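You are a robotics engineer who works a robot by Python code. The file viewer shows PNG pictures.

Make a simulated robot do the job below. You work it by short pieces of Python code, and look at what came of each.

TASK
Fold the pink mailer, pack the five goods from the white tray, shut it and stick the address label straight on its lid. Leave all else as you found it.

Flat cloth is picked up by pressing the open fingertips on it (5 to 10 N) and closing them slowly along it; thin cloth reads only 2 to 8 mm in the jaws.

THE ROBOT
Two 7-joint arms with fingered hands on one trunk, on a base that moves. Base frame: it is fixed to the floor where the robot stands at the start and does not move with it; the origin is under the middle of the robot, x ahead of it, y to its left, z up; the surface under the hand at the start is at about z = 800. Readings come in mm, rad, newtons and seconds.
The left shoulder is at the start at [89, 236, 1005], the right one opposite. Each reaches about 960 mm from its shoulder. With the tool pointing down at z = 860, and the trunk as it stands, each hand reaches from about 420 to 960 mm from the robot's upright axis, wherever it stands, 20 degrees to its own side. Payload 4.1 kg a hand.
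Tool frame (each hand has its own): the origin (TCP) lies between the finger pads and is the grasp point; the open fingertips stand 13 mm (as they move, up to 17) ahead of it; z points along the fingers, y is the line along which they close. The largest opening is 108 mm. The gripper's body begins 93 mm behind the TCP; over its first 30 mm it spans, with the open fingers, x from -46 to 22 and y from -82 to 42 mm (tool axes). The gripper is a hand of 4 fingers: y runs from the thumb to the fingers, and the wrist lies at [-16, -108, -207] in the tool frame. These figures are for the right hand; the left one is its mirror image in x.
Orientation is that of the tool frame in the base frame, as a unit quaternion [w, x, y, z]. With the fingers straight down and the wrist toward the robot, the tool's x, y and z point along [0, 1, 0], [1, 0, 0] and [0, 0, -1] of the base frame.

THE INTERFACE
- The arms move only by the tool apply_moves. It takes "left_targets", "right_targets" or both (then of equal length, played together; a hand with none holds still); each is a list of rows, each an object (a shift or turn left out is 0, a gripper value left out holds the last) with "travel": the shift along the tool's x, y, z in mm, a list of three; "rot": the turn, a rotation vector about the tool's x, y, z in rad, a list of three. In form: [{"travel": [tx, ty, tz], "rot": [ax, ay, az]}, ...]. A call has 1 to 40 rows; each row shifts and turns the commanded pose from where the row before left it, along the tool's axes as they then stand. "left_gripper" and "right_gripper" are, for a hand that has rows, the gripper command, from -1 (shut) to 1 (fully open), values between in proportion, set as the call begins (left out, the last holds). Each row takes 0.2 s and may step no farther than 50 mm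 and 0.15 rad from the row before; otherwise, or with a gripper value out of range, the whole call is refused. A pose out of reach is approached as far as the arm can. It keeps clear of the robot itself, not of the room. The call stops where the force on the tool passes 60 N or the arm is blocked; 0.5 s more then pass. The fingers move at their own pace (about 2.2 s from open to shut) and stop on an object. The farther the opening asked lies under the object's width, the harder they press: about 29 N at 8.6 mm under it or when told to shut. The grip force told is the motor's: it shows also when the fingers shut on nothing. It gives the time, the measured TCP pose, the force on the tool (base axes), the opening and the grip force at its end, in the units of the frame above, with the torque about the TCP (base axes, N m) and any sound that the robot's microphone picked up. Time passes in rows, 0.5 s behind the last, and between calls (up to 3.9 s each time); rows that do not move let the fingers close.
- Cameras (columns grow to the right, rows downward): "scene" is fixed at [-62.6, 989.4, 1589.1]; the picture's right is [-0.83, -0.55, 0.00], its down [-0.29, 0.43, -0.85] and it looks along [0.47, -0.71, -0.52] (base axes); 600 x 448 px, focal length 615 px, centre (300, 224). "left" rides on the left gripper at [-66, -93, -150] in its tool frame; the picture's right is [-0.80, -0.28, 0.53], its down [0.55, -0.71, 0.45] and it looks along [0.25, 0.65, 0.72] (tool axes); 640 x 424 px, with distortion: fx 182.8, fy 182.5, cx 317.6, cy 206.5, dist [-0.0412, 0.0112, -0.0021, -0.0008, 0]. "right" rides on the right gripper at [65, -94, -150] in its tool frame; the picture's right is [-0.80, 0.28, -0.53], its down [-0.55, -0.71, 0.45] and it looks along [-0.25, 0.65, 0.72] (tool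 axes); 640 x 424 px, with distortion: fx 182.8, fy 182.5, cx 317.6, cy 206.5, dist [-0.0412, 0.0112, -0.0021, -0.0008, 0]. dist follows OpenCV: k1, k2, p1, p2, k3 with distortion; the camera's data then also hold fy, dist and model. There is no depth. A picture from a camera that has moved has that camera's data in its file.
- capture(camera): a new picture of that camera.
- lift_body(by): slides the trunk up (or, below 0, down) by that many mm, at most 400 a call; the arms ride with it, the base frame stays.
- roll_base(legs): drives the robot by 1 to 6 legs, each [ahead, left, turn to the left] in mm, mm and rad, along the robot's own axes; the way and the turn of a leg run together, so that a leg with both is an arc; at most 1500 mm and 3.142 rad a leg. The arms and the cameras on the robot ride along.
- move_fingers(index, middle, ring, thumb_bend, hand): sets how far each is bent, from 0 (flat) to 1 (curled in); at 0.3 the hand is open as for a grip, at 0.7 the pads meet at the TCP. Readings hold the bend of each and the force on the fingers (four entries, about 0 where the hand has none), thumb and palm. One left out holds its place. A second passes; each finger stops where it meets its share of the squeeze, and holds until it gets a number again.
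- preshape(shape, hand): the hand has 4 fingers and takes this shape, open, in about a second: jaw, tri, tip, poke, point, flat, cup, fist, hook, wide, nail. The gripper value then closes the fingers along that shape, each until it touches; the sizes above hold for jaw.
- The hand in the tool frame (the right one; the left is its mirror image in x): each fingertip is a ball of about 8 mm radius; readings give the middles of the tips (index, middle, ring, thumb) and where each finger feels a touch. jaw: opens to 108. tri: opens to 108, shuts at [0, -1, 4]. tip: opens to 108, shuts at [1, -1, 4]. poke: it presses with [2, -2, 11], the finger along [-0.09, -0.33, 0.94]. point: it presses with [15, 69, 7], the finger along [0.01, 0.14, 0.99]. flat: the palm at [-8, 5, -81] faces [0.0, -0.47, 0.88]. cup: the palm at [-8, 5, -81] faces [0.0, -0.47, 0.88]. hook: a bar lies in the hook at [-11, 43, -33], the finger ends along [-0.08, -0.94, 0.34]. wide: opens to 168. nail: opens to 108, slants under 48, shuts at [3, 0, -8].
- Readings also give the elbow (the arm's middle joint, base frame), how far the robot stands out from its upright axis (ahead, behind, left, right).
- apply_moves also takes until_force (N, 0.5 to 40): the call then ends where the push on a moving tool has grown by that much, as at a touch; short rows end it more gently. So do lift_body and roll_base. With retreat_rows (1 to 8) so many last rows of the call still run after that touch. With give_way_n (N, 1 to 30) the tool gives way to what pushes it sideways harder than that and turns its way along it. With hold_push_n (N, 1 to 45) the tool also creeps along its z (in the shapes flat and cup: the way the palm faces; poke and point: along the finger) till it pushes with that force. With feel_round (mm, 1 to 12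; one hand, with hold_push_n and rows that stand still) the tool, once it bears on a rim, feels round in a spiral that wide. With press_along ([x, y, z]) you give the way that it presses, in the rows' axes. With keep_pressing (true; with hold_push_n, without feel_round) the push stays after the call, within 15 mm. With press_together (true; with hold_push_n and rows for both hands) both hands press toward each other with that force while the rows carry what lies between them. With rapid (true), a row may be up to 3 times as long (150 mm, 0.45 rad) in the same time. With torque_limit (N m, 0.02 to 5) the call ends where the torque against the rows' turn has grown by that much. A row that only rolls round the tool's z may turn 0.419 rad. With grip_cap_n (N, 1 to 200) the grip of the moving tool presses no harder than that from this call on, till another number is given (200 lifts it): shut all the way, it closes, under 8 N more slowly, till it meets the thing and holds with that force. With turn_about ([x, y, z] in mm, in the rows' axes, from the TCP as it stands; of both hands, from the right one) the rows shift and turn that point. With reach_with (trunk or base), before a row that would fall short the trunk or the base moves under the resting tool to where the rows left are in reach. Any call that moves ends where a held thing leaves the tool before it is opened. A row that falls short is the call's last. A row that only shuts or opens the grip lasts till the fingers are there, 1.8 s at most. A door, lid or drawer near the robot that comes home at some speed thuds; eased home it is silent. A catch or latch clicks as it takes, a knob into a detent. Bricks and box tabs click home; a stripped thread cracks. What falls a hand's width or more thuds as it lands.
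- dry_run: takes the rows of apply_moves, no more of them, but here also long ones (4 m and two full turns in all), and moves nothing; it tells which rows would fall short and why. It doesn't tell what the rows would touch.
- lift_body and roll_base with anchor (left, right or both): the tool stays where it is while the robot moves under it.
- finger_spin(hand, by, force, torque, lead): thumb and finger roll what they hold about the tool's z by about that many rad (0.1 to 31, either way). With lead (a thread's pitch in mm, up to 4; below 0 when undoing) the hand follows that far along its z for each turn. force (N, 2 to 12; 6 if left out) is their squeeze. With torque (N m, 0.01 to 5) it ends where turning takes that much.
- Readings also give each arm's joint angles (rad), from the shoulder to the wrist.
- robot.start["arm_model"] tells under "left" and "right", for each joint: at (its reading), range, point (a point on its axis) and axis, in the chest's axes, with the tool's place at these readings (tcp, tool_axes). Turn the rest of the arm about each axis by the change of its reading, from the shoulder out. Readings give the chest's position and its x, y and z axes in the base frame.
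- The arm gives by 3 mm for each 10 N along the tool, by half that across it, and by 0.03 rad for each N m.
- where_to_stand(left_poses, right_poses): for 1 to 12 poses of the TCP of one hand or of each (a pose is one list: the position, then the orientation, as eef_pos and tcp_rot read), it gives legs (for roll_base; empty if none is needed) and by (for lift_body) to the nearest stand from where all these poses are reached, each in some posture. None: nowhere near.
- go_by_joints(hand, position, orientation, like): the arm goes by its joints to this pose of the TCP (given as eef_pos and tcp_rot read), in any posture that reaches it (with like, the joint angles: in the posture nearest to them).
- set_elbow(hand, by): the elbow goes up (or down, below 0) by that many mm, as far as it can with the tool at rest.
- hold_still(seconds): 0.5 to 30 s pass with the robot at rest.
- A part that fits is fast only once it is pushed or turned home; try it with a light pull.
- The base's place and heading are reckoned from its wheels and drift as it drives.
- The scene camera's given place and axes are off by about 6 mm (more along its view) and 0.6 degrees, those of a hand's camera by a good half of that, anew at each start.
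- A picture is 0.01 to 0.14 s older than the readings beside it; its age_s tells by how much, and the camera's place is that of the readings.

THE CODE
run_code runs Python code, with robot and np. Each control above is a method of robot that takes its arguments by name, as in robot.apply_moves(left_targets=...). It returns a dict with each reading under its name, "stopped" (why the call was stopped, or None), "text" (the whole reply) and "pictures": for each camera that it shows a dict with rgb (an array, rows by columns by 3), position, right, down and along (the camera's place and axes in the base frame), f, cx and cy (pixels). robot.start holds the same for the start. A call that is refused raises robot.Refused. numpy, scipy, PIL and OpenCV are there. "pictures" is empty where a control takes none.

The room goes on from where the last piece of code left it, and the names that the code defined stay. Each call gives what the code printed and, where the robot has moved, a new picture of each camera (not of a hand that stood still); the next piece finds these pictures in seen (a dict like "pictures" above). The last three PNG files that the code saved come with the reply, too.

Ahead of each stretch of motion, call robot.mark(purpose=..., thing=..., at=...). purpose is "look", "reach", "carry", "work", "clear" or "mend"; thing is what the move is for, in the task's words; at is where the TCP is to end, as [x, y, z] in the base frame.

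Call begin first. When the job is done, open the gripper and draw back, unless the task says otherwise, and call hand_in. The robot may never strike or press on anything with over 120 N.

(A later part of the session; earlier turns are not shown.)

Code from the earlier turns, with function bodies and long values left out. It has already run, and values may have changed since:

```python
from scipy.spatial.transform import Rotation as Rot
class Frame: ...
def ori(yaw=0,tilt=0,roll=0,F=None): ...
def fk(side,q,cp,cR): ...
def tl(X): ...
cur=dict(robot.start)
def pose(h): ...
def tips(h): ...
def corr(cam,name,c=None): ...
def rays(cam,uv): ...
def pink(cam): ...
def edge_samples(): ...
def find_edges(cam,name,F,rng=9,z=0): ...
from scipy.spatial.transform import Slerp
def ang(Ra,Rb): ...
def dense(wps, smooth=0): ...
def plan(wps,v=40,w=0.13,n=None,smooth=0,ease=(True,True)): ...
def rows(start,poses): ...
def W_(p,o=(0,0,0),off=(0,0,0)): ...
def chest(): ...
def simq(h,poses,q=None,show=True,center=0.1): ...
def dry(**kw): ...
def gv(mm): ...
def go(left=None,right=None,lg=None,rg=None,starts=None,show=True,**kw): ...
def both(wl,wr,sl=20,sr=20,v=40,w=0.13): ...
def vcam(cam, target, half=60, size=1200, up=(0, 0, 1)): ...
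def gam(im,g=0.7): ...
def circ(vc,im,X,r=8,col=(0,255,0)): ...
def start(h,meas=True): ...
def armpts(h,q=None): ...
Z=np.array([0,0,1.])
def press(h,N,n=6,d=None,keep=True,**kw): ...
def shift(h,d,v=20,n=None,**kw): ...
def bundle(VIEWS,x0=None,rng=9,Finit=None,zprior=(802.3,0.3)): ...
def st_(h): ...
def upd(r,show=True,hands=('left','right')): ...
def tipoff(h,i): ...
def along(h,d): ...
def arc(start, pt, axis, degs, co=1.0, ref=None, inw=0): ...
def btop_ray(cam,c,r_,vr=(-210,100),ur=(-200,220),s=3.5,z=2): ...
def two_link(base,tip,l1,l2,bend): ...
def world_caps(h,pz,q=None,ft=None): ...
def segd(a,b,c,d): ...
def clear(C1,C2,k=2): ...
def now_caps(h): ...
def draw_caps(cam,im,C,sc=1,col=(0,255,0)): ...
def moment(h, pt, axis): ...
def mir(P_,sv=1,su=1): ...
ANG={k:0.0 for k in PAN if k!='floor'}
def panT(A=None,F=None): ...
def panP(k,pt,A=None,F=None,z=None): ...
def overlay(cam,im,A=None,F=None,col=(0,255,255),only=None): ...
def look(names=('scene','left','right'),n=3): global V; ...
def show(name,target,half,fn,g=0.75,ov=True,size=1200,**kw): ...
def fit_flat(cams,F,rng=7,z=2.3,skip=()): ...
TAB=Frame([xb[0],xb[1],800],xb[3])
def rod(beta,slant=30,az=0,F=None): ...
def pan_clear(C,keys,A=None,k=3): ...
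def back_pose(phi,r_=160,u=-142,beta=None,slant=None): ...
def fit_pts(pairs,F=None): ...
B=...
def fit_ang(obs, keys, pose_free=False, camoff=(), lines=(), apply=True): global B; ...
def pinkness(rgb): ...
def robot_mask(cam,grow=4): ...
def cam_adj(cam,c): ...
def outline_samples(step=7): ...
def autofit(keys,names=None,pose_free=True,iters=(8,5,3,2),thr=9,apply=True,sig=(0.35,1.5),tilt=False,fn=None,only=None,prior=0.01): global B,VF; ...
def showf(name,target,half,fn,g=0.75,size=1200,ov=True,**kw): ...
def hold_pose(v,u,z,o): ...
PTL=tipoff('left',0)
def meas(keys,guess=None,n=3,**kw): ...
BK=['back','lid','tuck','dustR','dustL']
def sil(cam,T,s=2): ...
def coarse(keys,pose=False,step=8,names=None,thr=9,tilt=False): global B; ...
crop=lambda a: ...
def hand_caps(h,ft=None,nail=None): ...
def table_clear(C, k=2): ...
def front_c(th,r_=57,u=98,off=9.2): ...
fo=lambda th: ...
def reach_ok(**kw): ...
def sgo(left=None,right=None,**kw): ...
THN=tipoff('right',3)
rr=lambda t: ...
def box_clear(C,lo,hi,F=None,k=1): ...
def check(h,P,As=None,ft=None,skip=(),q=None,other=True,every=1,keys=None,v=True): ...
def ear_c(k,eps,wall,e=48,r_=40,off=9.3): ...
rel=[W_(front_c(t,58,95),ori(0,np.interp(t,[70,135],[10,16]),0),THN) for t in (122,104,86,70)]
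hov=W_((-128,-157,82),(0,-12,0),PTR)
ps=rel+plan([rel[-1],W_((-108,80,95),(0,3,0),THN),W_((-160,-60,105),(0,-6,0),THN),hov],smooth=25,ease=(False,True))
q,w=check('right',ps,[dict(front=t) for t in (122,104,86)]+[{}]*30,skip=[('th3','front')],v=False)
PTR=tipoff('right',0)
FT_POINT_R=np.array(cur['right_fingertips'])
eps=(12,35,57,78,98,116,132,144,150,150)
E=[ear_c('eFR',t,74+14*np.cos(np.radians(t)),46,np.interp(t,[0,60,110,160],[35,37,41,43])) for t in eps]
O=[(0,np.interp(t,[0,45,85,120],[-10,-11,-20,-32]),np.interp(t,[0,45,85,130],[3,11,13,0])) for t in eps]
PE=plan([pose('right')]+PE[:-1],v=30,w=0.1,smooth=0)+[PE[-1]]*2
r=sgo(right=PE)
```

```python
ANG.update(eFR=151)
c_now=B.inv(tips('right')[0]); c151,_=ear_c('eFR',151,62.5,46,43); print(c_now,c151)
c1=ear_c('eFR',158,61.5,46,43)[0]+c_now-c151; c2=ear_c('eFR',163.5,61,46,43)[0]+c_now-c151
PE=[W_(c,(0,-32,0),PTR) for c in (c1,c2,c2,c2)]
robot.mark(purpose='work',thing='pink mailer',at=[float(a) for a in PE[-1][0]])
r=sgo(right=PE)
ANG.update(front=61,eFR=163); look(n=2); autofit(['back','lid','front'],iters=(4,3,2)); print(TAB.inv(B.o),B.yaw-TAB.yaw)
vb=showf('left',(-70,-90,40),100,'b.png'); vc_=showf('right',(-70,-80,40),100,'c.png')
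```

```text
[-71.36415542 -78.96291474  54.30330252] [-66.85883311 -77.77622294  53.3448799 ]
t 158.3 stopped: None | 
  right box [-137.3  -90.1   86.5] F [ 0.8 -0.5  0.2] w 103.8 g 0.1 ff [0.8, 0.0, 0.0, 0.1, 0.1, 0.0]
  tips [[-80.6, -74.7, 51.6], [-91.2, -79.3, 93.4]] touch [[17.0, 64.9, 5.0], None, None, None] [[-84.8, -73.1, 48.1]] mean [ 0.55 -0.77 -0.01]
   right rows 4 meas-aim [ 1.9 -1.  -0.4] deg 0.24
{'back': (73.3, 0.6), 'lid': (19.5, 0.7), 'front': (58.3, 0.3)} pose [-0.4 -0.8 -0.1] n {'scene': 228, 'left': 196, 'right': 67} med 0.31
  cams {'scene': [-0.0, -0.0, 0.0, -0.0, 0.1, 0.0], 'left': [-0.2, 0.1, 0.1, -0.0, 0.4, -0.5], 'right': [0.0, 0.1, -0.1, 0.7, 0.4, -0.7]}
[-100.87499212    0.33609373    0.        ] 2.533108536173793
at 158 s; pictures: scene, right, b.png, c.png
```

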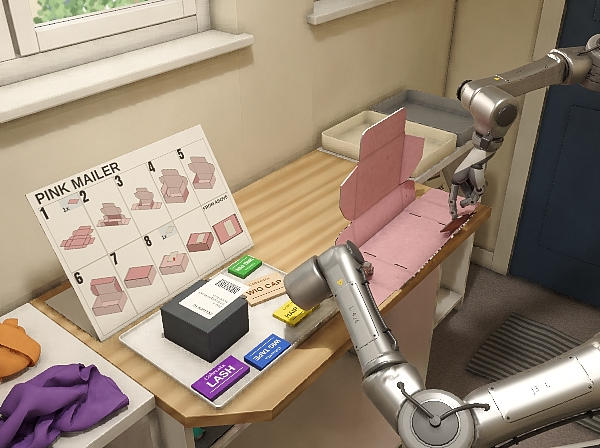

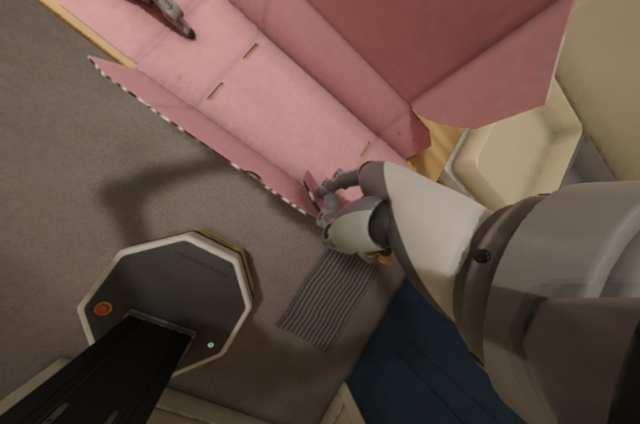

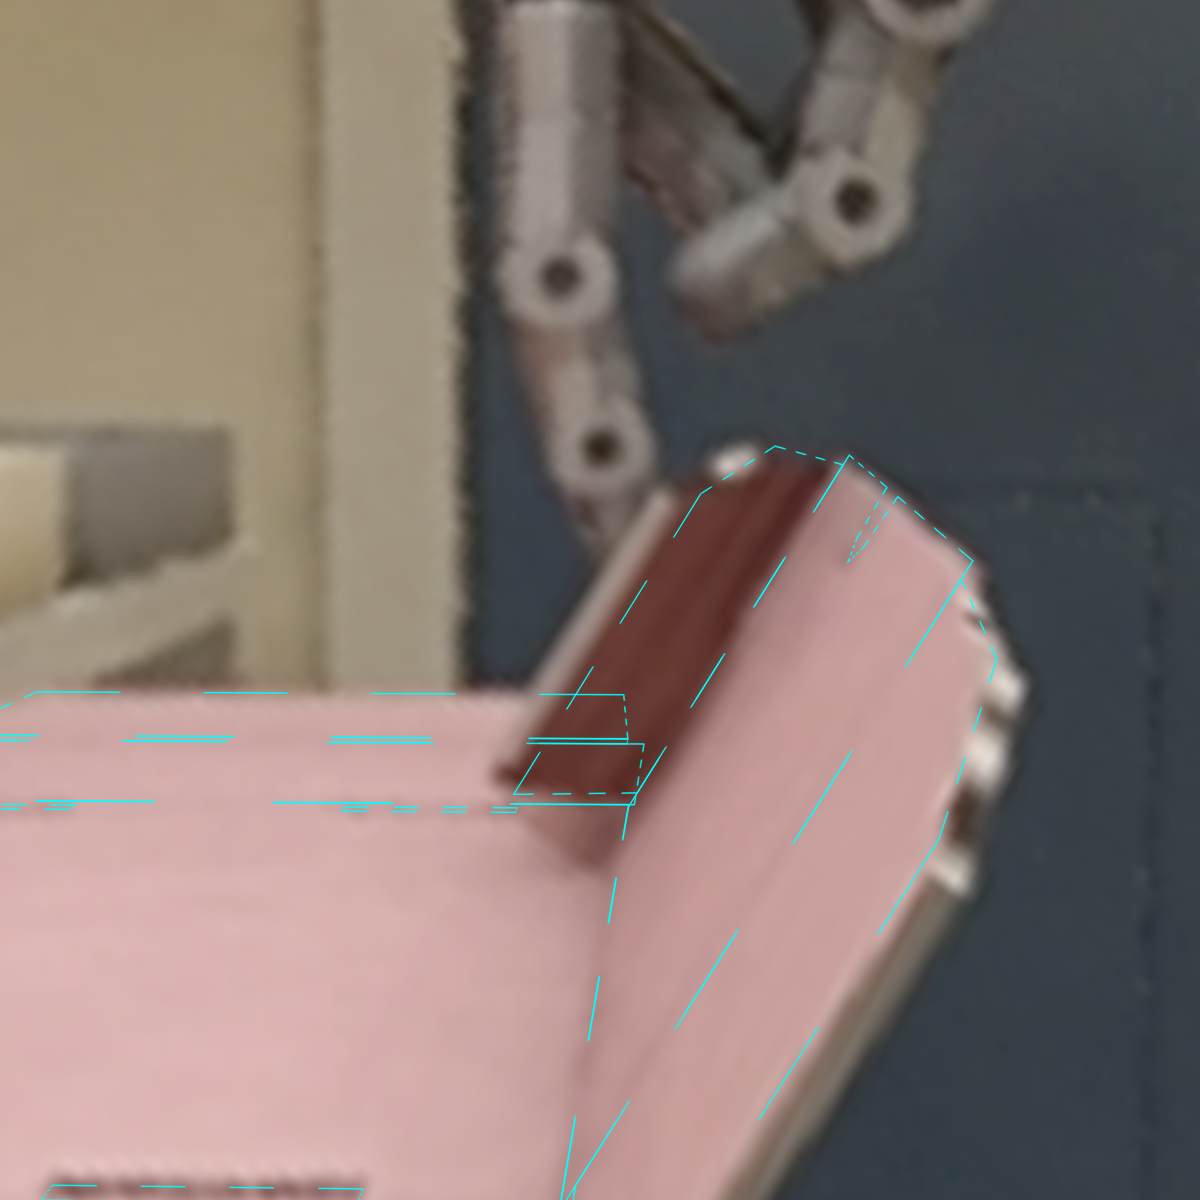

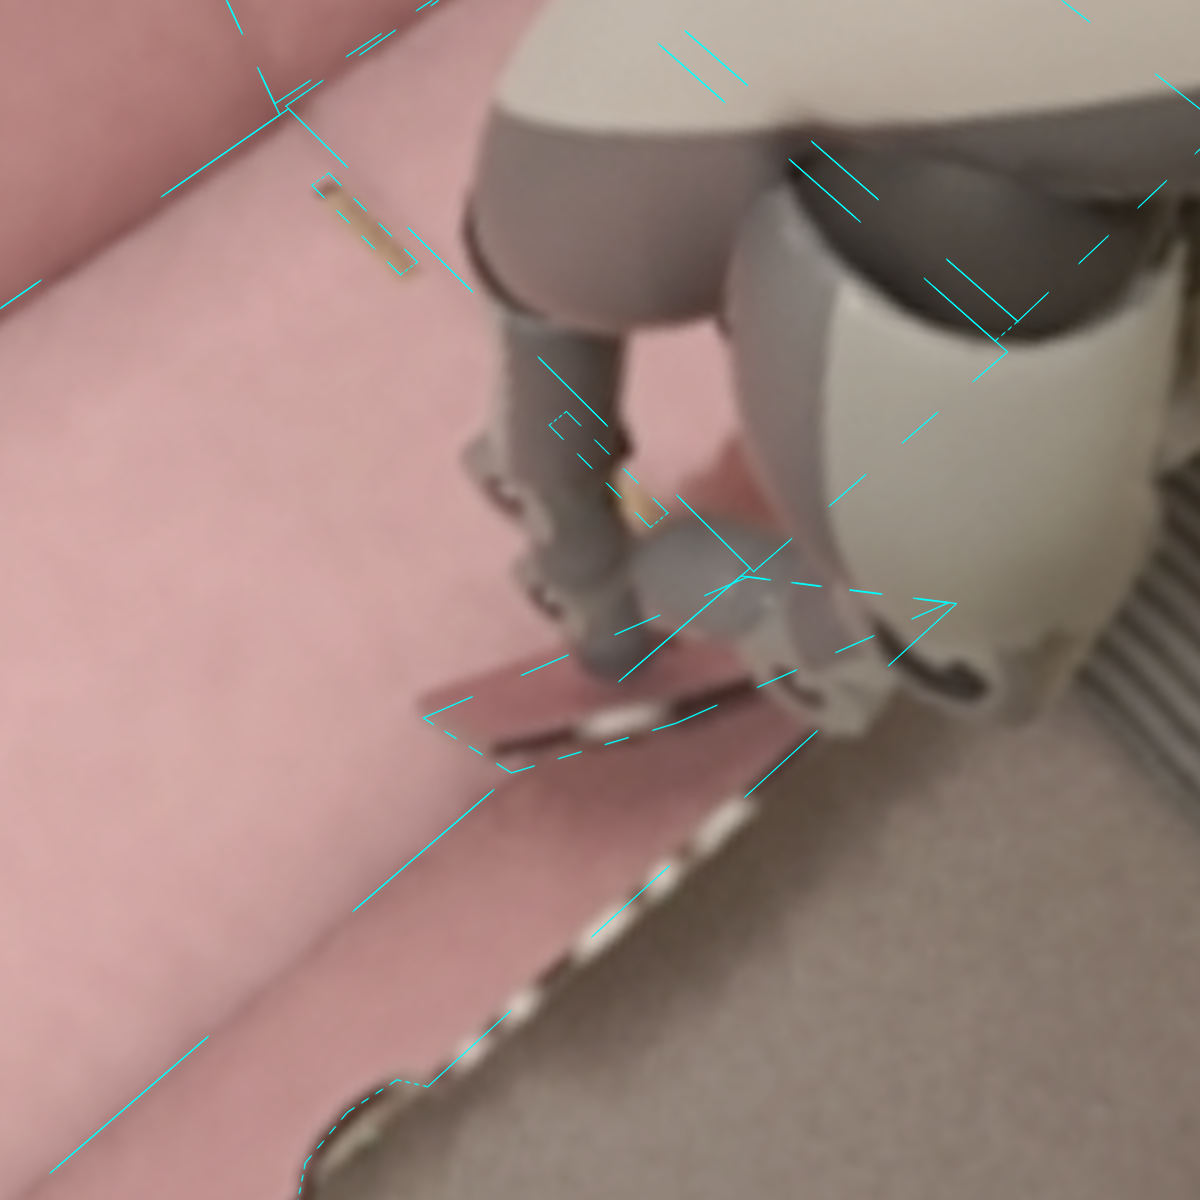

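```python
ANG.update(front=74,eFR=88,back=74.5,lid=18)
eb=(-22,-5,15,38,60,80,100,118,134,148,158,164)
wl=lambda t:74.5+14.5*np.cos(np.radians(t)) if t>5 else 74.5
EB=[ear_c('eBR',t,wl(t),46,np.interp(t,[0,60,110,160],[35,39,42,42])) for t in eb]
for i in (0,1): EB[i][1]['eBR']=0
OB=[(0,np.interp(t,[0,60,95,130,160],[-8,-20,-27,-16,-4]),np.interp(t,[0,60,95,130,160],[42,32,18,8,3])) for t in eb]
PB=[W_(c,o,PTR) for (c,a),o in zip(EB,OB)]
back_=[(t,ear_c('eFR',t,74+14*np.cos(np.radians(t)),46,43)) for t in (145,120,95,75)]
PR=[W_(c,(0,np.interp(t,[75,130],[-24,-32]),np.interp(t,[75,130],[18,3])),PTR) for t,(c,a) in back_]
mid=[W_((10,-185,50),(0,-15,36),PTR),W_((70,-208,42),(0,-9,42),PTR),W_((105,-192,34),(0,-8,42),PTR)]
print(np.round([c for c,a in EB]).tolist())
q,w=check('right',PR,[a for t,(c,a) in back_],skip=[('idx3','eFR')])
pm=plan([PR[-1]]+mid+[PB[0]],smooth=15,v=36,ease=(False,False))
q,w=check('right',pm,q=q)
q,w=check('right',PB,[a for c,a in EB],skip=[('idx3','eBR')],q=q)
```

```text
[[108.0, -153.0, 28.0], [96.0, -159.0, 31.0], [72.0, -160.0, 37.0], [56.0, -155.0, 40.0], [45.0, -145.0, 45.0], [40.0, -131.0, 50.0], [42.0, -115.0, 55.0], [48.0, -100.0, 57.0], [56.0, -88.0, 56.0], [65.0, -79.0, 53.0], [72.0, -74.0, 50.0], [76.0, -72.0, 48.0]]
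0 e0 m0.66 [ 1.8 -1.3  1.3 -2.2] [(15, 'idx2', 'eFR'), (17, 'th3', 'eFR'), (23, 'idx3', 'front')] [(48, 'idx3', 'table')] [(252, 'idx3', 'idx3')]
1 e0 m0.69 [ 1.8 -1.3  1.3 -2.2] [(9, 'idx2', 'eFR'), (17, 'th3', 'eFR'), (23, 'idx1', 'eFR')] [(51, 'idx3', 'table')] [(266, 'idx3', 'idx3')]
2 e0 m0.71 [ 1.8 -1.3  1.2 -2.3] [(5, 'idx2', 'eFR'), (19, 'idx1', 'eFR'), (19, 'th3', 'eFR')] [(49, 'idx3', 'table')] [(284, 'idx3', 'idx3')]
3 e0 m0.66 [ 1.9 -1.3  1.1 -2.3] [(2, 'idx2', 'eFR'), (18, 'idx1', 'eFR'), (22, 'th3', 'eFR')] [(45, 'idx3', 'table')] [(299, 'idx3', 'idx3')]
0 e0 m0.58 [ 1.8 -1.2  1.  -2.4] [(27, 'idx3', 'eFR'), (33, 'idx2', 'eFR'), (42, 'idx3', 'outR')] [(44, 'idx3', 'table')] [(313, 'idx3', 'idx3')]
1 e0 m0.46 [ 1.8 -1.2  0.9 -2.5] [(41, 'idx3', 'outR'), (44, 'idx3', 'eFR'), (45, 'idx3', 'topR')] [(43, 'idx3', 'table')] [(329, 'idx3', 'idx3')]
2 e0 m0.33 [ 1.7 -1.1  0.8 -2.7] [(39, 'idx3', 'outR'), (39, 'idx3', 'topR'), (40, 'idx3', 'inR')] [(41, 'idx3', 'table')] [(347, 'idx3', 'idx3')]
3 e0 m0.26 [ 1.7 -1.1  0.8 -2.7] [(33, 'idx3', 'eBR'), (35, 'idx3', 'inR'), (35, 'idx3', 'topR')] [(37, 'idx3', 'table')] [(361, 'idx3', 'idx3')]
4 e0 m0.25 [ 1.6 -1.1  0.8 -2.7] [(13, 'idx3', 'eBR'), (24, 'idx2', 'eBR'), (30, 'idx3', 'inR')] [(32, 'idx3', 'table')] [(370, 'idx3', 'idx3')]
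5 e0 m0.30 [ 1.5 -1.2  0.8 -2.7] [(10, 'idx3', 'eBR'), (16, 'idx2', 'eBR'), (21, 'th3', 'eBR')] [(25, 'idx3', 'table')] [(357, 'idx3', 'idx3')]
6 e0 m0.39 [ 1.5 -1.3  0.8 -2.6] [(-4, 'th3', 'eBR'), (6, 'idx1', 'eBR'), (8, 'idx2', 'eBR')] [(20, 'idx3', 'table')] [(328, 'idx3', 'idx3')]
0 e0 m0.39 [ 1.5 -1.3  0.8 -2.6] [(-2, 'th3', 'eBR'), (4, 'idx1', 'eBR'), (6, 'idx2', 'eBR')] [(20, 'idx3', 'table')] [(328, 'idx3', 'idx3')]
1 e0 m0.41 [ 1.5 -1.3  0.8 -2.6] [(-4, 'idx2', 'eBR'), (0, 'idx1', 'eBR'), (11, 'th3', 'eBR')] [(23, 'idx3', 'table')] [(331, 'idx3', 'idx3')]
2 e0 m0.43 [ 1.6 -1.3  0.9 -2.6] [(5, 'th3', 'eBR'), (6, 'idx2', 'eBR'), (10, 'idx1', 'eBR')] [(29, 'idx3', 'table')] [(327, 'idx3', 'idx3')]
3 e0 m0.45 [ 1.6 -1.4  1.1 -2.6] [(6, 'th3', 'eBR'), (10, 'idx2', 'eBR'), (19, 'idx1', 'eBR')] [(32, 'idx3', 'table')] [(320, 'idx3', 'idx3')]
4 e0 m0.48 [ 1.6 -1.4  1.2 -2.5] [(11, 'idx2', 'eBR'), (14, 'th3', 'eBR'), (18, 'idx1', 'dustR')] [(37, 'idx3', 'table')] [(308, 'idx3', 'idx3')]
5 e0 m0.54 [ 1.5 -1.4  1.3 -2.5] [(7, 'palm', 'dustR'), (8, 'idx1', 'dustR'), (8, 'idx2', 'eBR')] [(43, 'idx3', 'table')] [(295, 'idx3', 'idx3')]
6 e0 m0.58 [ 1.5 -1.5  1.4 -2.4] [(4, 'idx2', 'eBR'), (12, 'palm', 'dustR'), (14, 'mid1', 'dustR')] [(48, 'idx3', 'table')] [(280, 'idx3', 'idx3')]
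7 e0 m0.61 [ 1.6 -1.6  1.4 -2.3] [(3, 'idx2', 'eBR'), (18, 'idx1', 'eBR'), (26, 'palm', 'dustR')] [(50, 'idx3', 'table')] [(267, 'idx3', 'idx3')]
8 e0 m0.64 [ 1.6 -1.7  1.4 -2.2] [(3, 'idx2', 'eBR'), (20, 'idx1', 'eBR'), (29, 'th2', 'eFR')] [(49, 'idx3', 'table')] [(257, 'idx3', 'idx3')]
9 e0 m0.68 [ 1.7 -1.8  1.3 -2.1] [(5, 'idx2', 'eBR'), (24, 'idx1', 'eBR'), (26, 'idx3', 'back')] [(46, 'idx3', 'table')] [(250, 'idx3', 'idx3')]
10 e0 m0.72 [ 1.7 -1.9  1.3 -2. ] [(7, 'idx2', 'eBR'), (19, 'idx3', 'back'), (23, 'idx2', 'back')] [(43, 'idx3', 'table')] [(246, 'idx3', 'idx3')]
11 e0 m0.74 [ 1.7 -1.9  1.3 -2. ] [(7, 'idx2', 'eBR'), (15, 'idx3', 'back'), (19, 'idx2', 'back')] [(40, 'idx3', 'table')] [(244, 'idx3', 'idx3')]
at 158 s; pictures: none, as the robot has not moved
```

```python
def ear_back(k,h,off):
    s=-1 if k[2]=='R' else 1
    eb=(-14,0,15,38,60,80,100,118,134,148,158,164)
    EB=[ear_c(k,t,wl(t),np.interp(t,[0,60],[54,47]),np.interp(t,[0,60,110,160],[42,41,42,42])) for t in eb]
    EB[0][1][k]=0
    OB=[(0,np.interp(t,[0,60,95,130,160],[-20,-20,-24,-14,-4]),-s*np.interp(t,[0,60,95,130,160],[52,38,25,10,3])) for t in eb]
    return [W_(c,o,off) for (c,a),o in zip(EB,OB)],[a for c,a in EB]
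PB,AB=ear_back('eBR','right',PTR)
mid=[W_((10,-185,52),(0,-20,38),PTR),W_((70,-210,46),(0,-20,50),PTR),W_((104,-198,40),(0,-20,52),PTR)]
q,w=check('right',PR,[a for t,(c,a) in back_],skip=[('idx3','eFR')],v=False)
pm=plan([PR[-1]]+mid+[PB[0]],smooth=12,v=36,ease=(False,False))
q,w=check('right',pm,q=q)
q,w=check('right',PB,AB,skip=[('idx3','eBR')],q=q)
print(reach_ok(right=PR+pm+PB[1:]))
```

```text
0 e0 m0.54 [ 1.8 -1.2  1.  -2.5] [(27, 'idx3', 'eFR'), (33, 'idx2', 'eFR'), (42, 'idx3', 'outR')] [(45, 'idx3', 'table')] [(313, 'idx3', 'idx3')]
1 e0 m0.39 [ 1.7 -1.1  0.9 -2.6] [(42, 'idx3', 'outR'), (44, 'idx3', 'eFR'), (46, 'idx3', 'topR')] [(44, 'idx3', 'table')] [(329, 'idx3', 'idx3')]
2 e0 m0.25 [ 1.7 -1.   0.9 -2.8] [(42, 'idx3', 'outR'), (42, 'idx3', 'topR'), (43, 'idx3', 'inR')] [(44, 'idx3', 'table')] [(346, 'idx3', 'idx3')]
3 e0 m0.18 [ 1.5 -1.   1.  -2.8] [(38, 'idx2', 'eBR'), (38, 'idx3', 'eBR'), (39, 'idx3', 'inR')] [(41, 'idx3', 'table')] [(360, 'idx3', 'idx3')]
4 e0 m0.15 [ 1.3 -1.2  1.2 -2.9] [(20, 'idx3', 'eBR'), (29, 'idx2', 'eBR'), (34, 'ring1', 'inR')] [(36, 'ring1', 'table')] [(373, 'idx3', 'idx3')]
5 e0 m0.13 [ 1.2 -1.3  1.3 -2.9] [(10, 'idx3', 'eBR'), (25, 'idx2', 'eBR'), (25, 'ring1', 'inR')] [(27, 'palm', 'beige')] [(368, 'idx3', 'idx3')]
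6 e0 m0.18 [ 1.2 -1.4  1.3 -2.8] [(5, 'th3', 'eBR'), (12, 'idx3', 'eBR'), (17, 'idx2', 'eBR')] [(22, 'palm', 'beige')] [(339, 'idx3', 'idx3')]
0 e0 m0.18 [ 1.2 -1.4  1.3 -2.8] [(6, 'th3', 'eBR'), (14, 'idx2', 'eBR'), (18, 'idx1', 'eBR')] [(22, 'palm', 'beige')] [(339, 'idx3', 'idx3')]
1 e0 m0.21 [ 1.3 -1.4  1.4 -2.8] [(3, 'idx2', 'eBR'), (15, 'idx1', 'eBR'), (16, 'th3', 'eBR')] [(26, 'ring1', 'table')] [(340, 'idx3', 'idx3')]
2 e0 m0.29 [ 1.4 -1.4  1.4 -2.7] [(10, 'idx2', 'eBR'), (12, 'th3', 'eBR'), (20, 'idx1', 'eBR')] [(34, 'ring1', 'table')] [(334, 'idx3', 'idx3')]
3 e0 m0.37 [ 1.5 -1.5  1.4 -2.6] [(12, 'idx2', 'eBR'), (13, 'th3', 'eBR'), (24, 'idx1', 'eBR')] [(36, 'idx3', 'table')] [(323, 'idx3', 'idx3')]
4 e0 m0.46 [ 1.5 -1.5  1.4 -2.5] [(12, 'idx2', 'eBR'), (17, 'th3', 'eBR'), (23, 'idx1', 'dustR')] [(39, 'idx3', 'table')] [(309, 'idx3', 'idx3')]
5 e0 m0.53 [ 1.5 -1.5  1.4 -2.5] [(10, 'idx2', 'eBR'), (13, 'idx1', 'dustR'), (15, 'idx2', 'dustR')] [(44, 'idx3', 'table')] [(295, 'idx3', 'idx3')]
6 e0 m0.54 [ 1.6 -1.6  1.5 -2.4] [(6, 'idx2', 'eBR'), (18, 'palm', 'dustR'), (19, 'idx1', 'dustR')] [(48, 'idx3', 'table')] [(280, 'idx3', 'idx3')]
7 e0 m0.55 [ 1.6 -1.7  1.5 -2.3] [(4, 'idx2', 'eBR'), (20, 'idx1', 'eBR'), (24, 'th2', 'eFR')] [(50, 'idx3', 'table')] [(266, 'idx3', 'idx3')]
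8 e0 m0.56 [ 1.7 -1.8  1.4 -2.2] [(4, 'idx2', 'eBR'), (22, 'idx1', 'eBR'), (26, 'th2', 'eFR')] [(49, 'idx3', 'table')] [(256, 'idx3', 'idx3')]
9 e0 m0.60 [ 1.7 -1.9  1.4 -2.1] [(5, 'idx2', 'eBR'), (24, 'idx1', 'eBR'), (24, 'mid2', 'eFR')] [(46, 'idx3', 'table')] [(249, 'idx3', 'idx3')]
10 e0 m0.63 [ 1.7 -1.9  1.4 -2. ] [(7, 'idx2', 'eBR'), (20, 'idx3', 'back'), (23, 'idx2', 'back')] [(43, 'idx3', 'table')] [(245, 'idx3', 'idx3')]
11 e0 m0.66 [ 1.7 -1.9  1.3 -2. ] [(7, 'idx2', 'eBR'), (15, 'idx3', 'back'), (19, 'idx2', 'back')] [(41, 'idx3', 'table')] [(243, 'idx3', 'idx3')]
True
at 158 s; pictures: scene
```

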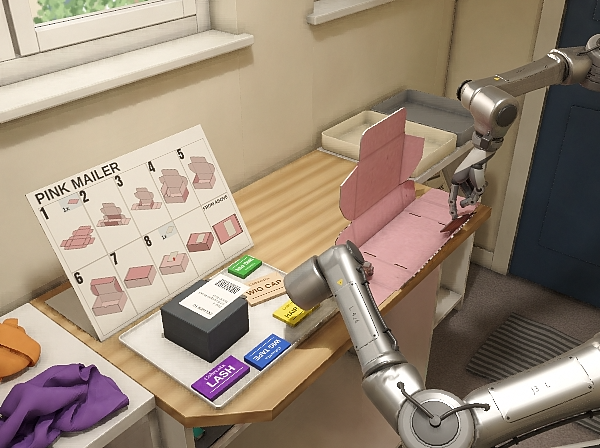

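```python
robot.mark(purpose='work',thing='pink mailer',at=[float(a) for a in PB[-1][0]])
r=sgo(right=PR+pm+PB[1:]+[PB[-1]]*2)
robot.hold_still(seconds=0.6)
ANG.update(back=60,eBR=160,lid=18); look(n=2); coarse(['back','lid'],step=2); autofit(['back','lid','front'],iters=(4,3,2)); print(TAB.inv(B.o),B.yaw-TAB.yaw)
va=showf('scene',(0,-90,40),160,'a.png'); vb=showf('left',(0,-90,40),140,'b.png'); vc_=showf('right',(20,-80,40),130,'c.png')
```

```text
Traceback (most recent call last):
  File "code85", line 2, in <module>
    r=sgo(right=PR+pm+PB[1:]+[PB[-1]]*2)
  File "code74", line 7, in sgo
    return go(left=left,right=right,**kw)
  File "code15", line 13, in go
    r=robot.apply_moves(**a,**kw); upd(r,show,hands=list(S_))
Refused: row 18 steps farther than a row can; nothing moved
at 158 s; pictures: scene
```

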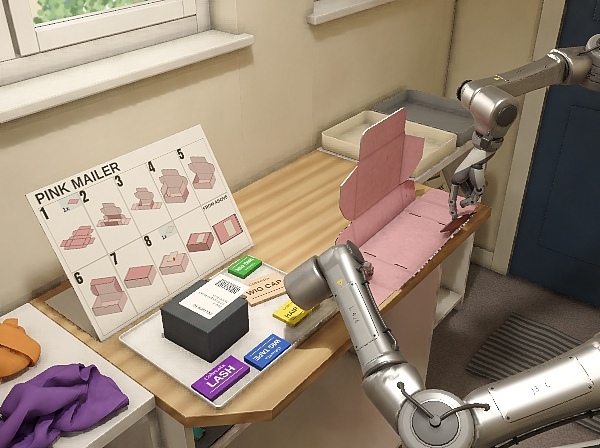

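```python
def split(h,P,v=48,w=0.145,s=None):
    s=s or pose(h); out=[]
    for pz in P:
        n=max(1,int(np.ceil(max(np.linalg.norm(pz[0]-s[0])/v,ang(pz[1],s[1])/w))))
        sl=Slerp([0,1],Rot.from_matrix([s[1],pz[1]]))
        out+=[(s[0]+(pz[0]-s[0])*(i+1)/n,sl((i+1)/n).as_matrix()) for i in range(n)]; s=pz
    return out
P=split('right',PR+pm+PB[1:]+[PB[-1]]*2); print(len(P))
r=sgo(right=P)
robot.hold_still(seconds=0.6)
ANG.update(back=60,eBR=160,lid=18); look(n=2); coarse(['back','lid'],step=2); autofit(['back','lid','front'],iters=(4,3,2)); print(TAB.inv(B.o),B.yaw-TAB.yaw)
va=showf('scene',(0,-90,40),160,'a.png'); vb=showf('left',(0,-90,40),140,'b.png'); vc_=showf('right',(20,-80,40),130,'c.png')
```

```text
25
t 163.8 stopped: None | 
  right box [  5.9 -87.5  51.9] F [-1.  -0.4 -0.1] w 0.3 g 0.0 ff [0.6, 0.1, 0.0, 0.1, 0.0, 0.0]
  tips [[73.0, -71.7, 47.4], [43.6, -77.9, 79.7]] touch [[19.8, 73.8, 6.1], None, None, None] [[78.9, -66.9, 41.2]] mean [-0.98 -0.14  0.35]
   right rows 25 meas-aim [-0.4 -0.5 -0.3] deg 0.46
coarse [53.5 21.8]
{'back': (55.7, 0.6), 'lid': (18.5, 0.7), 'front': (61.3, 0.7)} pose [ 1.3  1.5 -0. ] n {'scene': 225, 'left': 170, 'right': 76} med 0.26
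  cams {'scene': [-0.0, -0.1, -0.1, -0.1, 0.1, -0.1], 'left': [-0.3, -0.1, 0.1, -0.3, 0.3, 0.4], 'right': [0.2, -0.0, 0.2, 0.3, 0.7, -0.4]}
[-99.64450555   1.86359289   0.        ] 2.5217908851650717
at 164 s; pictures: scene, right, left, a.png, b.png, c.png
```

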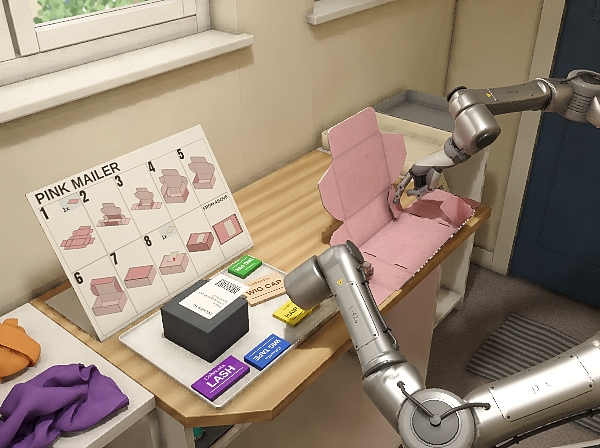

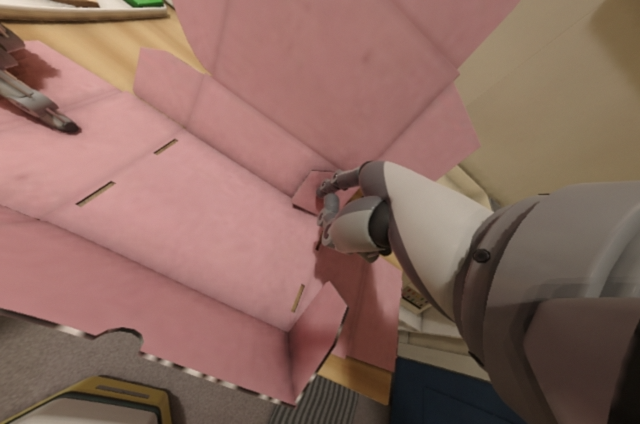

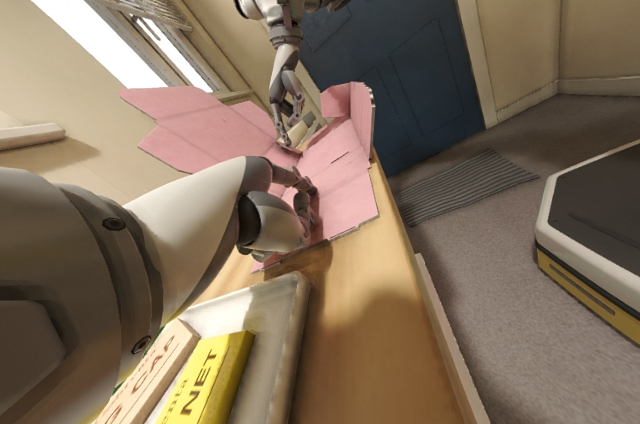

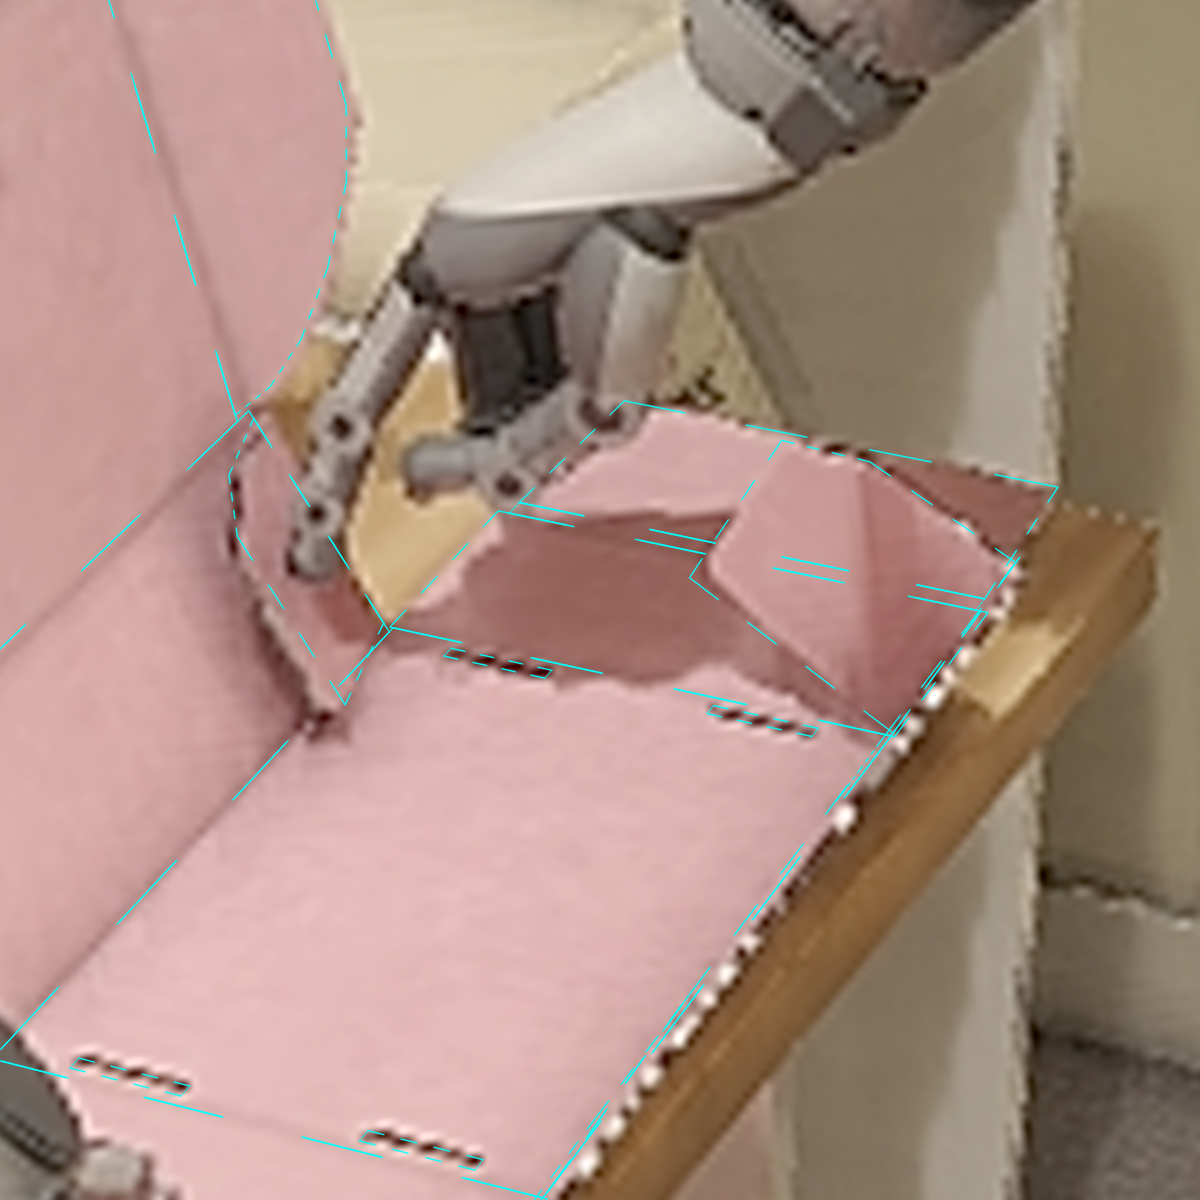

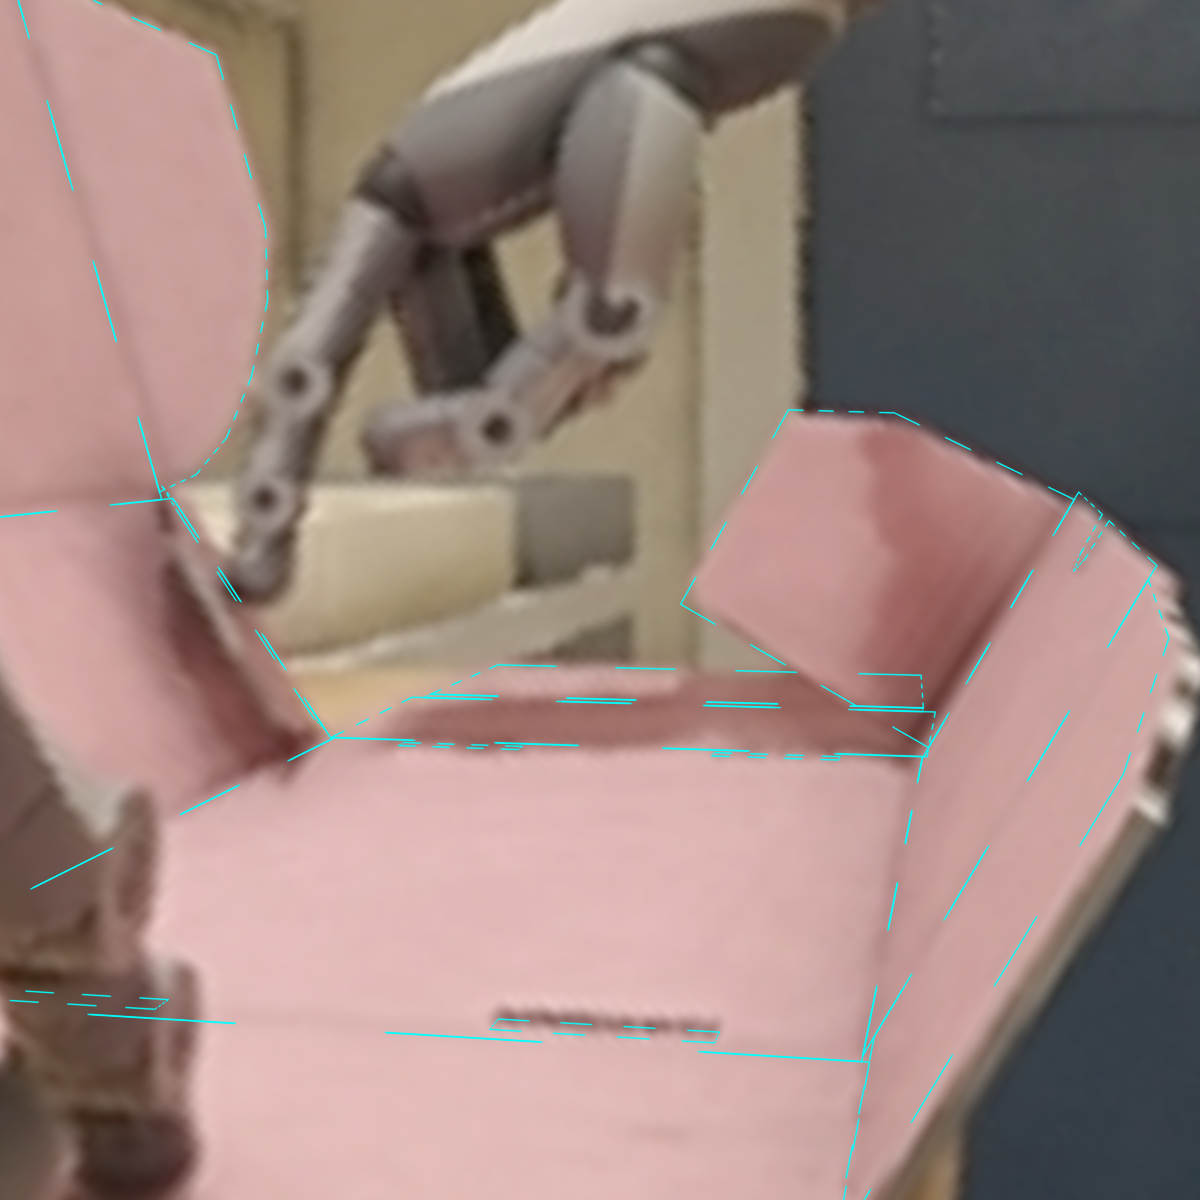

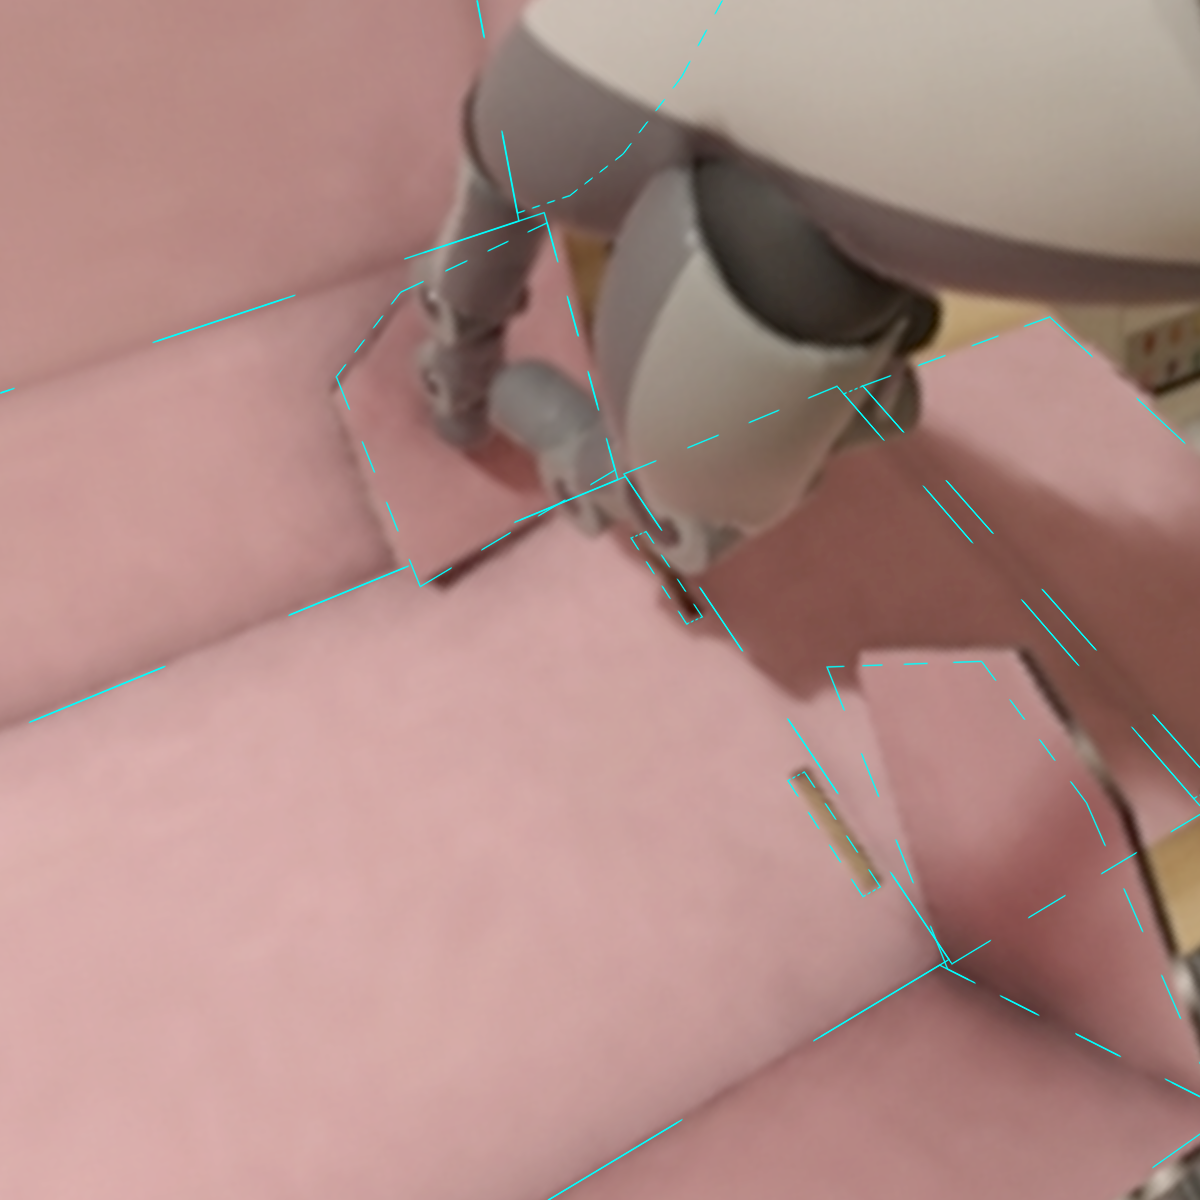

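```python
ANG.update(back=57,eBR=85,eFR=83,front=61,lid=18)
r0=pose('right'); l0=pose('left')
t61=np.radians(61); cw=np.array([-74,0,1.15])+45*np.array([-np.cos(t61),0,np.sin(t61)])+9.3*np.array([np.sin(t61),0,np.cos(t61)]); print(cw)
wr=[r0,W_((56,-82,62),(0,-8,5),PTR),W_((42,-82,98),(0,-14,5),PTR),W_((-30,-30,95),(0,-28,4),PTR),W_(cw+[14,0,4],(0,-34,2),PTR)]
pr=plan(wr,smooth=15,v=34)
q,w=check('right',pr,[dict(eBR=e) for e in (160,150,130,110)]+[{}]*30,skip=[('idx3','eBR')])
pull=[W_(cw+[d,0,0],(0,-34,2),PTR) for d in (2,-8,-20,-31,-38)]
q,w=check('right',pull[:1],q=q,skip=[('idx3','front')])
Bsave=B; B=Frame(B.P(-38,0,0),B.yaw)
HR=(5,-14,18); hr=W_((12,-35,8),HR,PTR)
ph=plan([pull[-1],W_((-45,-12,48),(2,-28,8),PTR),(hr[0]+Z*22,hr[1]),hr],smooth=12,v=30)
qh,w=check('right',ph,q=q,skip=[('idx3','floor'),('idx3','front')],other=None); CH=world_caps('right',hr,qh,FT_POINT_R)
PBL,ABL=ear_back('eBL','left',PTL)
start_l=W_((112,205,42),(0,-20,-52),PTL)
pl=plan([l0,(l0[0]+Z*25+B.R@[0,10,0],l0[1]),W_((60,225,55),(-35,-3,-32),PTL),start_l,PBL[0]],smooth=20); print('left',len(pl))
ql,w=check('left',pl,other=CH,every=2)
ql,w=check('left',PBL,ABL,skip=[('idx3','eBL')],q=ql,other=CH)
B=Bsave
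```

```text
[-87.68246963   0.          45.01661629]
0 e0 m0.73 [ 1.7 -1.8  1.3 -2. ] [(19, 'idx2', 'eBR'), (28, 'idx3', 'back'), (29, 'th1', 'eFR')] [(46, 'idx3', 'table')] [(246, 'idx3', 'idx3')]
1 e0 m0.72 [ 1.7 -1.7  1.3 -2.1] [(27, 'idx2', 'eBR'), (37, 'mid2', 'eFR'), (37, 'th1', 'eFR')] [(61, 'idx3', 'table')] [(251, 'idx3', 'idx3')]
2 e0 m0.66 [ 1.7 -1.6  1.3 -2.1] [(27, 'idx2', 'eBR'), (52, 'idx1', 'eBR'), (54, 'ring1', 'eFR')] [(83, 'idx3', 'table')] [(252, 'idx3', 'idx2')]
3 e0 m0.60 [ 1.7 -1.5  1.4 -2.1] [(36, 'idx2', 'eBR'), (54, 'ring1', 'eFR'), (55, 'ring2', 'eFR')] [(89, 'idx3', 'table')] [(236, 'idx3', 'idx2')]
4 e0 m0.56 [ 1.6 -1.4  1.4 -2.1] [(57, 'ring1', 'eFR'), (59, 'ring2', 'eFR'), (64, 'mid1', 'eFR')] [(88, 'idx3', 'table')] [(218, 'idx3', 'idx2')]
5 e0 m0.54 [ 1.6 -1.4  1.5 -2.1] [(62, 'ring1', 'eFR'), (64, 'ring2', 'eFR'), (68, 'idx3', 'front')] [(81, 'idx3', 'table')] [(201, 'idx3', 'idx2')]
6 e0 m0.55 [ 1.7 -1.3  1.5 -2. ] [(40, 'idx3', 'front'), (52, 'th3', 'front'), (54, 'th2', 'front')] [(62, 'idx3', 'table')] [(186, 'idx3', 'idx2')]
7 e0 m0.56 [ 1.7 -1.3  1.4 -2. ] [(21, 'idx3', 'front'), (35, 'th3', 'front'), (39, 'mid1', 'front')] [(48, 'idx3', 'table')] [(177, 'idx2', 'idx2')]
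8 e0 m0.57 [ 1.7 -1.3  1.4 -2. ] [(13, 'idx3', 'front'), (27, 'th3', 'front'), (31, 'idx2', 'front')] [(42, 'idx3', 'table')] [(174, 'idx2', 'idx2')]
0 e0 m0.59 [ 1.7 -1.3  1.4 -2. ] [(17, 'th3', 'front'), (19, 'idx2', 'front'), (24, 'mid1', 'front')] [(38, 'idx3', 'table')] [(177, 'idx2', 'idx2')]
0 e0 m0.63 [ 1.9 -1.3  1.4 -1.9] [(20, 'th3', 'front'), (25, 'mid1', 'front'), (26, 'idx2', 'front')] [(45, 'idx3', 'table')] [(99,)]
1 e0 m0.65 [ 1.9 -1.3  1.3 -1.9] [(30, 'th2', 'front'), (30, 'th3', 'front'), (32, 'ring1', 'front')] [(40, 'idx3', 'table')] [(99,)]
2 e0 m0.64 [ 1.9 -1.4  1.2 -2. ] [(36, 'th2', 'front'), (37, 'ring1', 'eFR'), (38, 'th3', 'front')] [(37, 'idx3', 'table')] [(99,)]
3 e0 m0.61 [ 1.9 -1.5  1.1 -2. ] [(24, 'ring1', 'eFR'), (26, 'ring2', 'eFR'), (28, 'ring3', 'eFR')] [(30, 'idx3', 'table')] [(99,)]
4 e0 m0.59 [ 1.9 -1.6  1.  -2. ] [(13, 'ring3', 'eFR'), (14, 'ring2', 'eFR'), (15, 'ring1', 'eFR')] [(21, 'idx3', 'table')] [(99,)]
5 e0 m0.59 [ 1.9 -1.6  1.  -2. ] [(6, 'ring3', 'eFR'), (10, 'ring2', 'eFR'), (11, 'ring1', 'eFR')] [(8, 'idx3', 'table')] [(99,)]
6 e0 m0.59 [ 1.9 -1.6  1.  -2. ] [(5, 'ring3', 'eFR'), (9, 'ring1', 'eFR'), (9, 'ring2', 'eFR')] [(0, 'idx3', 'table')] [(99,)]
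left 15
0 e0 m0.84 [ 1.7  2.  -1.1 -0.8] [(11, 'idx3', 'outL'), (14, 'idx3', 'topL'), (16, 'th2', 'inL')] [(-9, 'th1', 'wtray')] [(199, 'idx3', 'idx3')]
2 e0 m0.80 [ 1.7  2.  -1.1 -0.5] [(30, 'idx3', 'outL'), (30, 'idx3', 'topL'), (31, 'idx3', 'inL')] [(9, 'th1', 'wtray')] [(213, 'idx3', 'idx3')]
4 e0 m0.77 [ 1.7  1.9 -1.1 -0.3] [(37, 'idx3', 'inL'), (37, 'idx3', 'topL'), (38, 'idx3', 'outL')] [(15, 'ring1', 'wtray')] [(225, 'idx3', 'idx3')]
6 e0 m0.76 [ 1.8  1.9 -1.2  0. ] [(41, 'idx3', 'inL'), (43, 'idx3', 'eBL'), (44, 'idx3', 'topL')] [(19, 'ring1', 'wtray')] [(240, 'idx3', 'idx3')]
8 e0 m0.76 [ 1.8  1.9 -1.2  0.3] [(42, 'idx3', 'inL'), (46, 'idx3', 'eBL'), (49, 'idx3', 'topL')] [(20, 'ring1', 'wtray')] [(251, 'idx3', 'idx3')]
10 e0 m0.78 [ 1.7  1.9 -1.1  0.5] [(26, 'idx3', 'eBL'), (36, 'idx2', 'eBL'), (40, 'idx3', 'inL')] [(10, 'ring1', 'wtray')] [(247, 'idx3', 'idx3')]
12 e0 m0.77 [ 1.7  1.8 -1.   0.7] [(7, 'idx3', 'eBL'), (22, 'idx2', 'eBL'), (27, 'ring1', 'inL')] [(4, 'ring1', 'wtray')] [(237, 'idx3', 'idx2')]
14 e0 m0.71 [ 1.8  1.7 -1.   0.9] [(-4, 'idx2', 'eBL'), (-3, 'idx3', 'eBL'), (9, 'idx1', 'eBL')] [(12, 'palm', 'wtray')] [(203, 'idx3', 'idx2')]
0 e0 m0.71 [ 1.8  1.7 -1.   0.9] [(7, 'th3', 'eBL'), (11, 'idx2', 'eBL'), (14, 'idx1', 'eBL')] [(12, 'palm', 'wtray')] [(203, 'idx3', 'idx2')]
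1 e0 m0.67 [ 1.8  1.7 -1.   0.9] [(0, 'idx2', 'eBL'), (12, 'idx1', 'eBL'), (18, 'th3', 'eBL')] [(14, 'palm', 'wtray')] [(202, 'idx3', 'idx2')]
2 e0 m0.56 [ 1.9  1.7 -1.   1. ] [(7, 'idx2', 'eBL'), (14, 'th3', 'eBL'), (16, 'idx1', 'eBL')] [(25, 'palm', 'wtray')] [(195, 'idx3', 'idx3')]
3 e0 m0.48 [ 2.   1.6 -1.   1.1] [(10, 'idx2', 'eBL'), (14, 'th3', 'eBL'), (21, 'idx1', 'eBL')] [(35, 'idx3', 'table')] [(184, 'idx3', 'idx3')]
4 e0 m0.43 [ 2.1  1.5 -1.1  1.2] [(10, 'idx2', 'eBL'), (17, 'th3', 'eBL'), (23, 'idx1', 'eBL')] [(38, 'idx3', 'table')] [(170, 'idx3', 'idx3')]
5 e0 m0.44 [ 2.1  1.5 -1.2  1.2] [(8, 'idx2', 'eBL'), (22, 'idx1', 'eBL'), (23, 'th3', 'eBL')] [(43, 'idx3', 'table')] [(157, 'idx3', 'idx2')]
6 e0 m0.45 [ 2.1  1.5 -1.3  1.3] [(6, 'idx2', 'eBL'), (20, 'idx1', 'eBL'), (27, 'th3', 'eBL')] [(47, 'idx3', 'table')] [(141, 'idx3', 'idx2')]
7 e0 m0.42 [ 2.1  1.4 -1.4  1.4] [(5, 'idx2', 'eBL'), (20, 'idx1', 'eBL'), (31, 'th3', 'eBL')] [(48, 'idx3', 'table')] [(128, 'idx3', 'idx2')]
8 e0 m0.40 [ 2.1  1.3 -1.4  1.5] [(5, 'idx2', 'eBL'), (22, 'idx1', 'eBL'), (34, 'idx3', 'back')] [(47, 'idx3', 'table')] [(102, 'cam', 'cam')]
9 e0 m0.39 [ 2.1  1.2 -1.4  1.6] [(6, 'idx2', 'eBL'), (25, 'idx1', 'eBL'), (26, 'idx3', 'back')] [(44, 'idx3', 'table')] [(77, 'cam', 'cam')]
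10 e0 m0.38 [ 2.1  1.1 -1.5  1.6] [(7, 'idx2', 'eBL'), (19, 'idx3', 'back'), (24, 'idx2', 'back')] [(41, 'idx3', 'table')] [(61, 'cam', 'cam')]
11 e0 m0.39 [ 2.1  1.1 -1.4  1.6] [(8, 'idx2', 'eBL'), (15, 'idx3', 'back'), (20, 'idx2', 'back')] [(38, 'idx3', 'table')] [(57, 'cam', 'cam')]
at 164 s; pictures: none, as the robot has not moved
```

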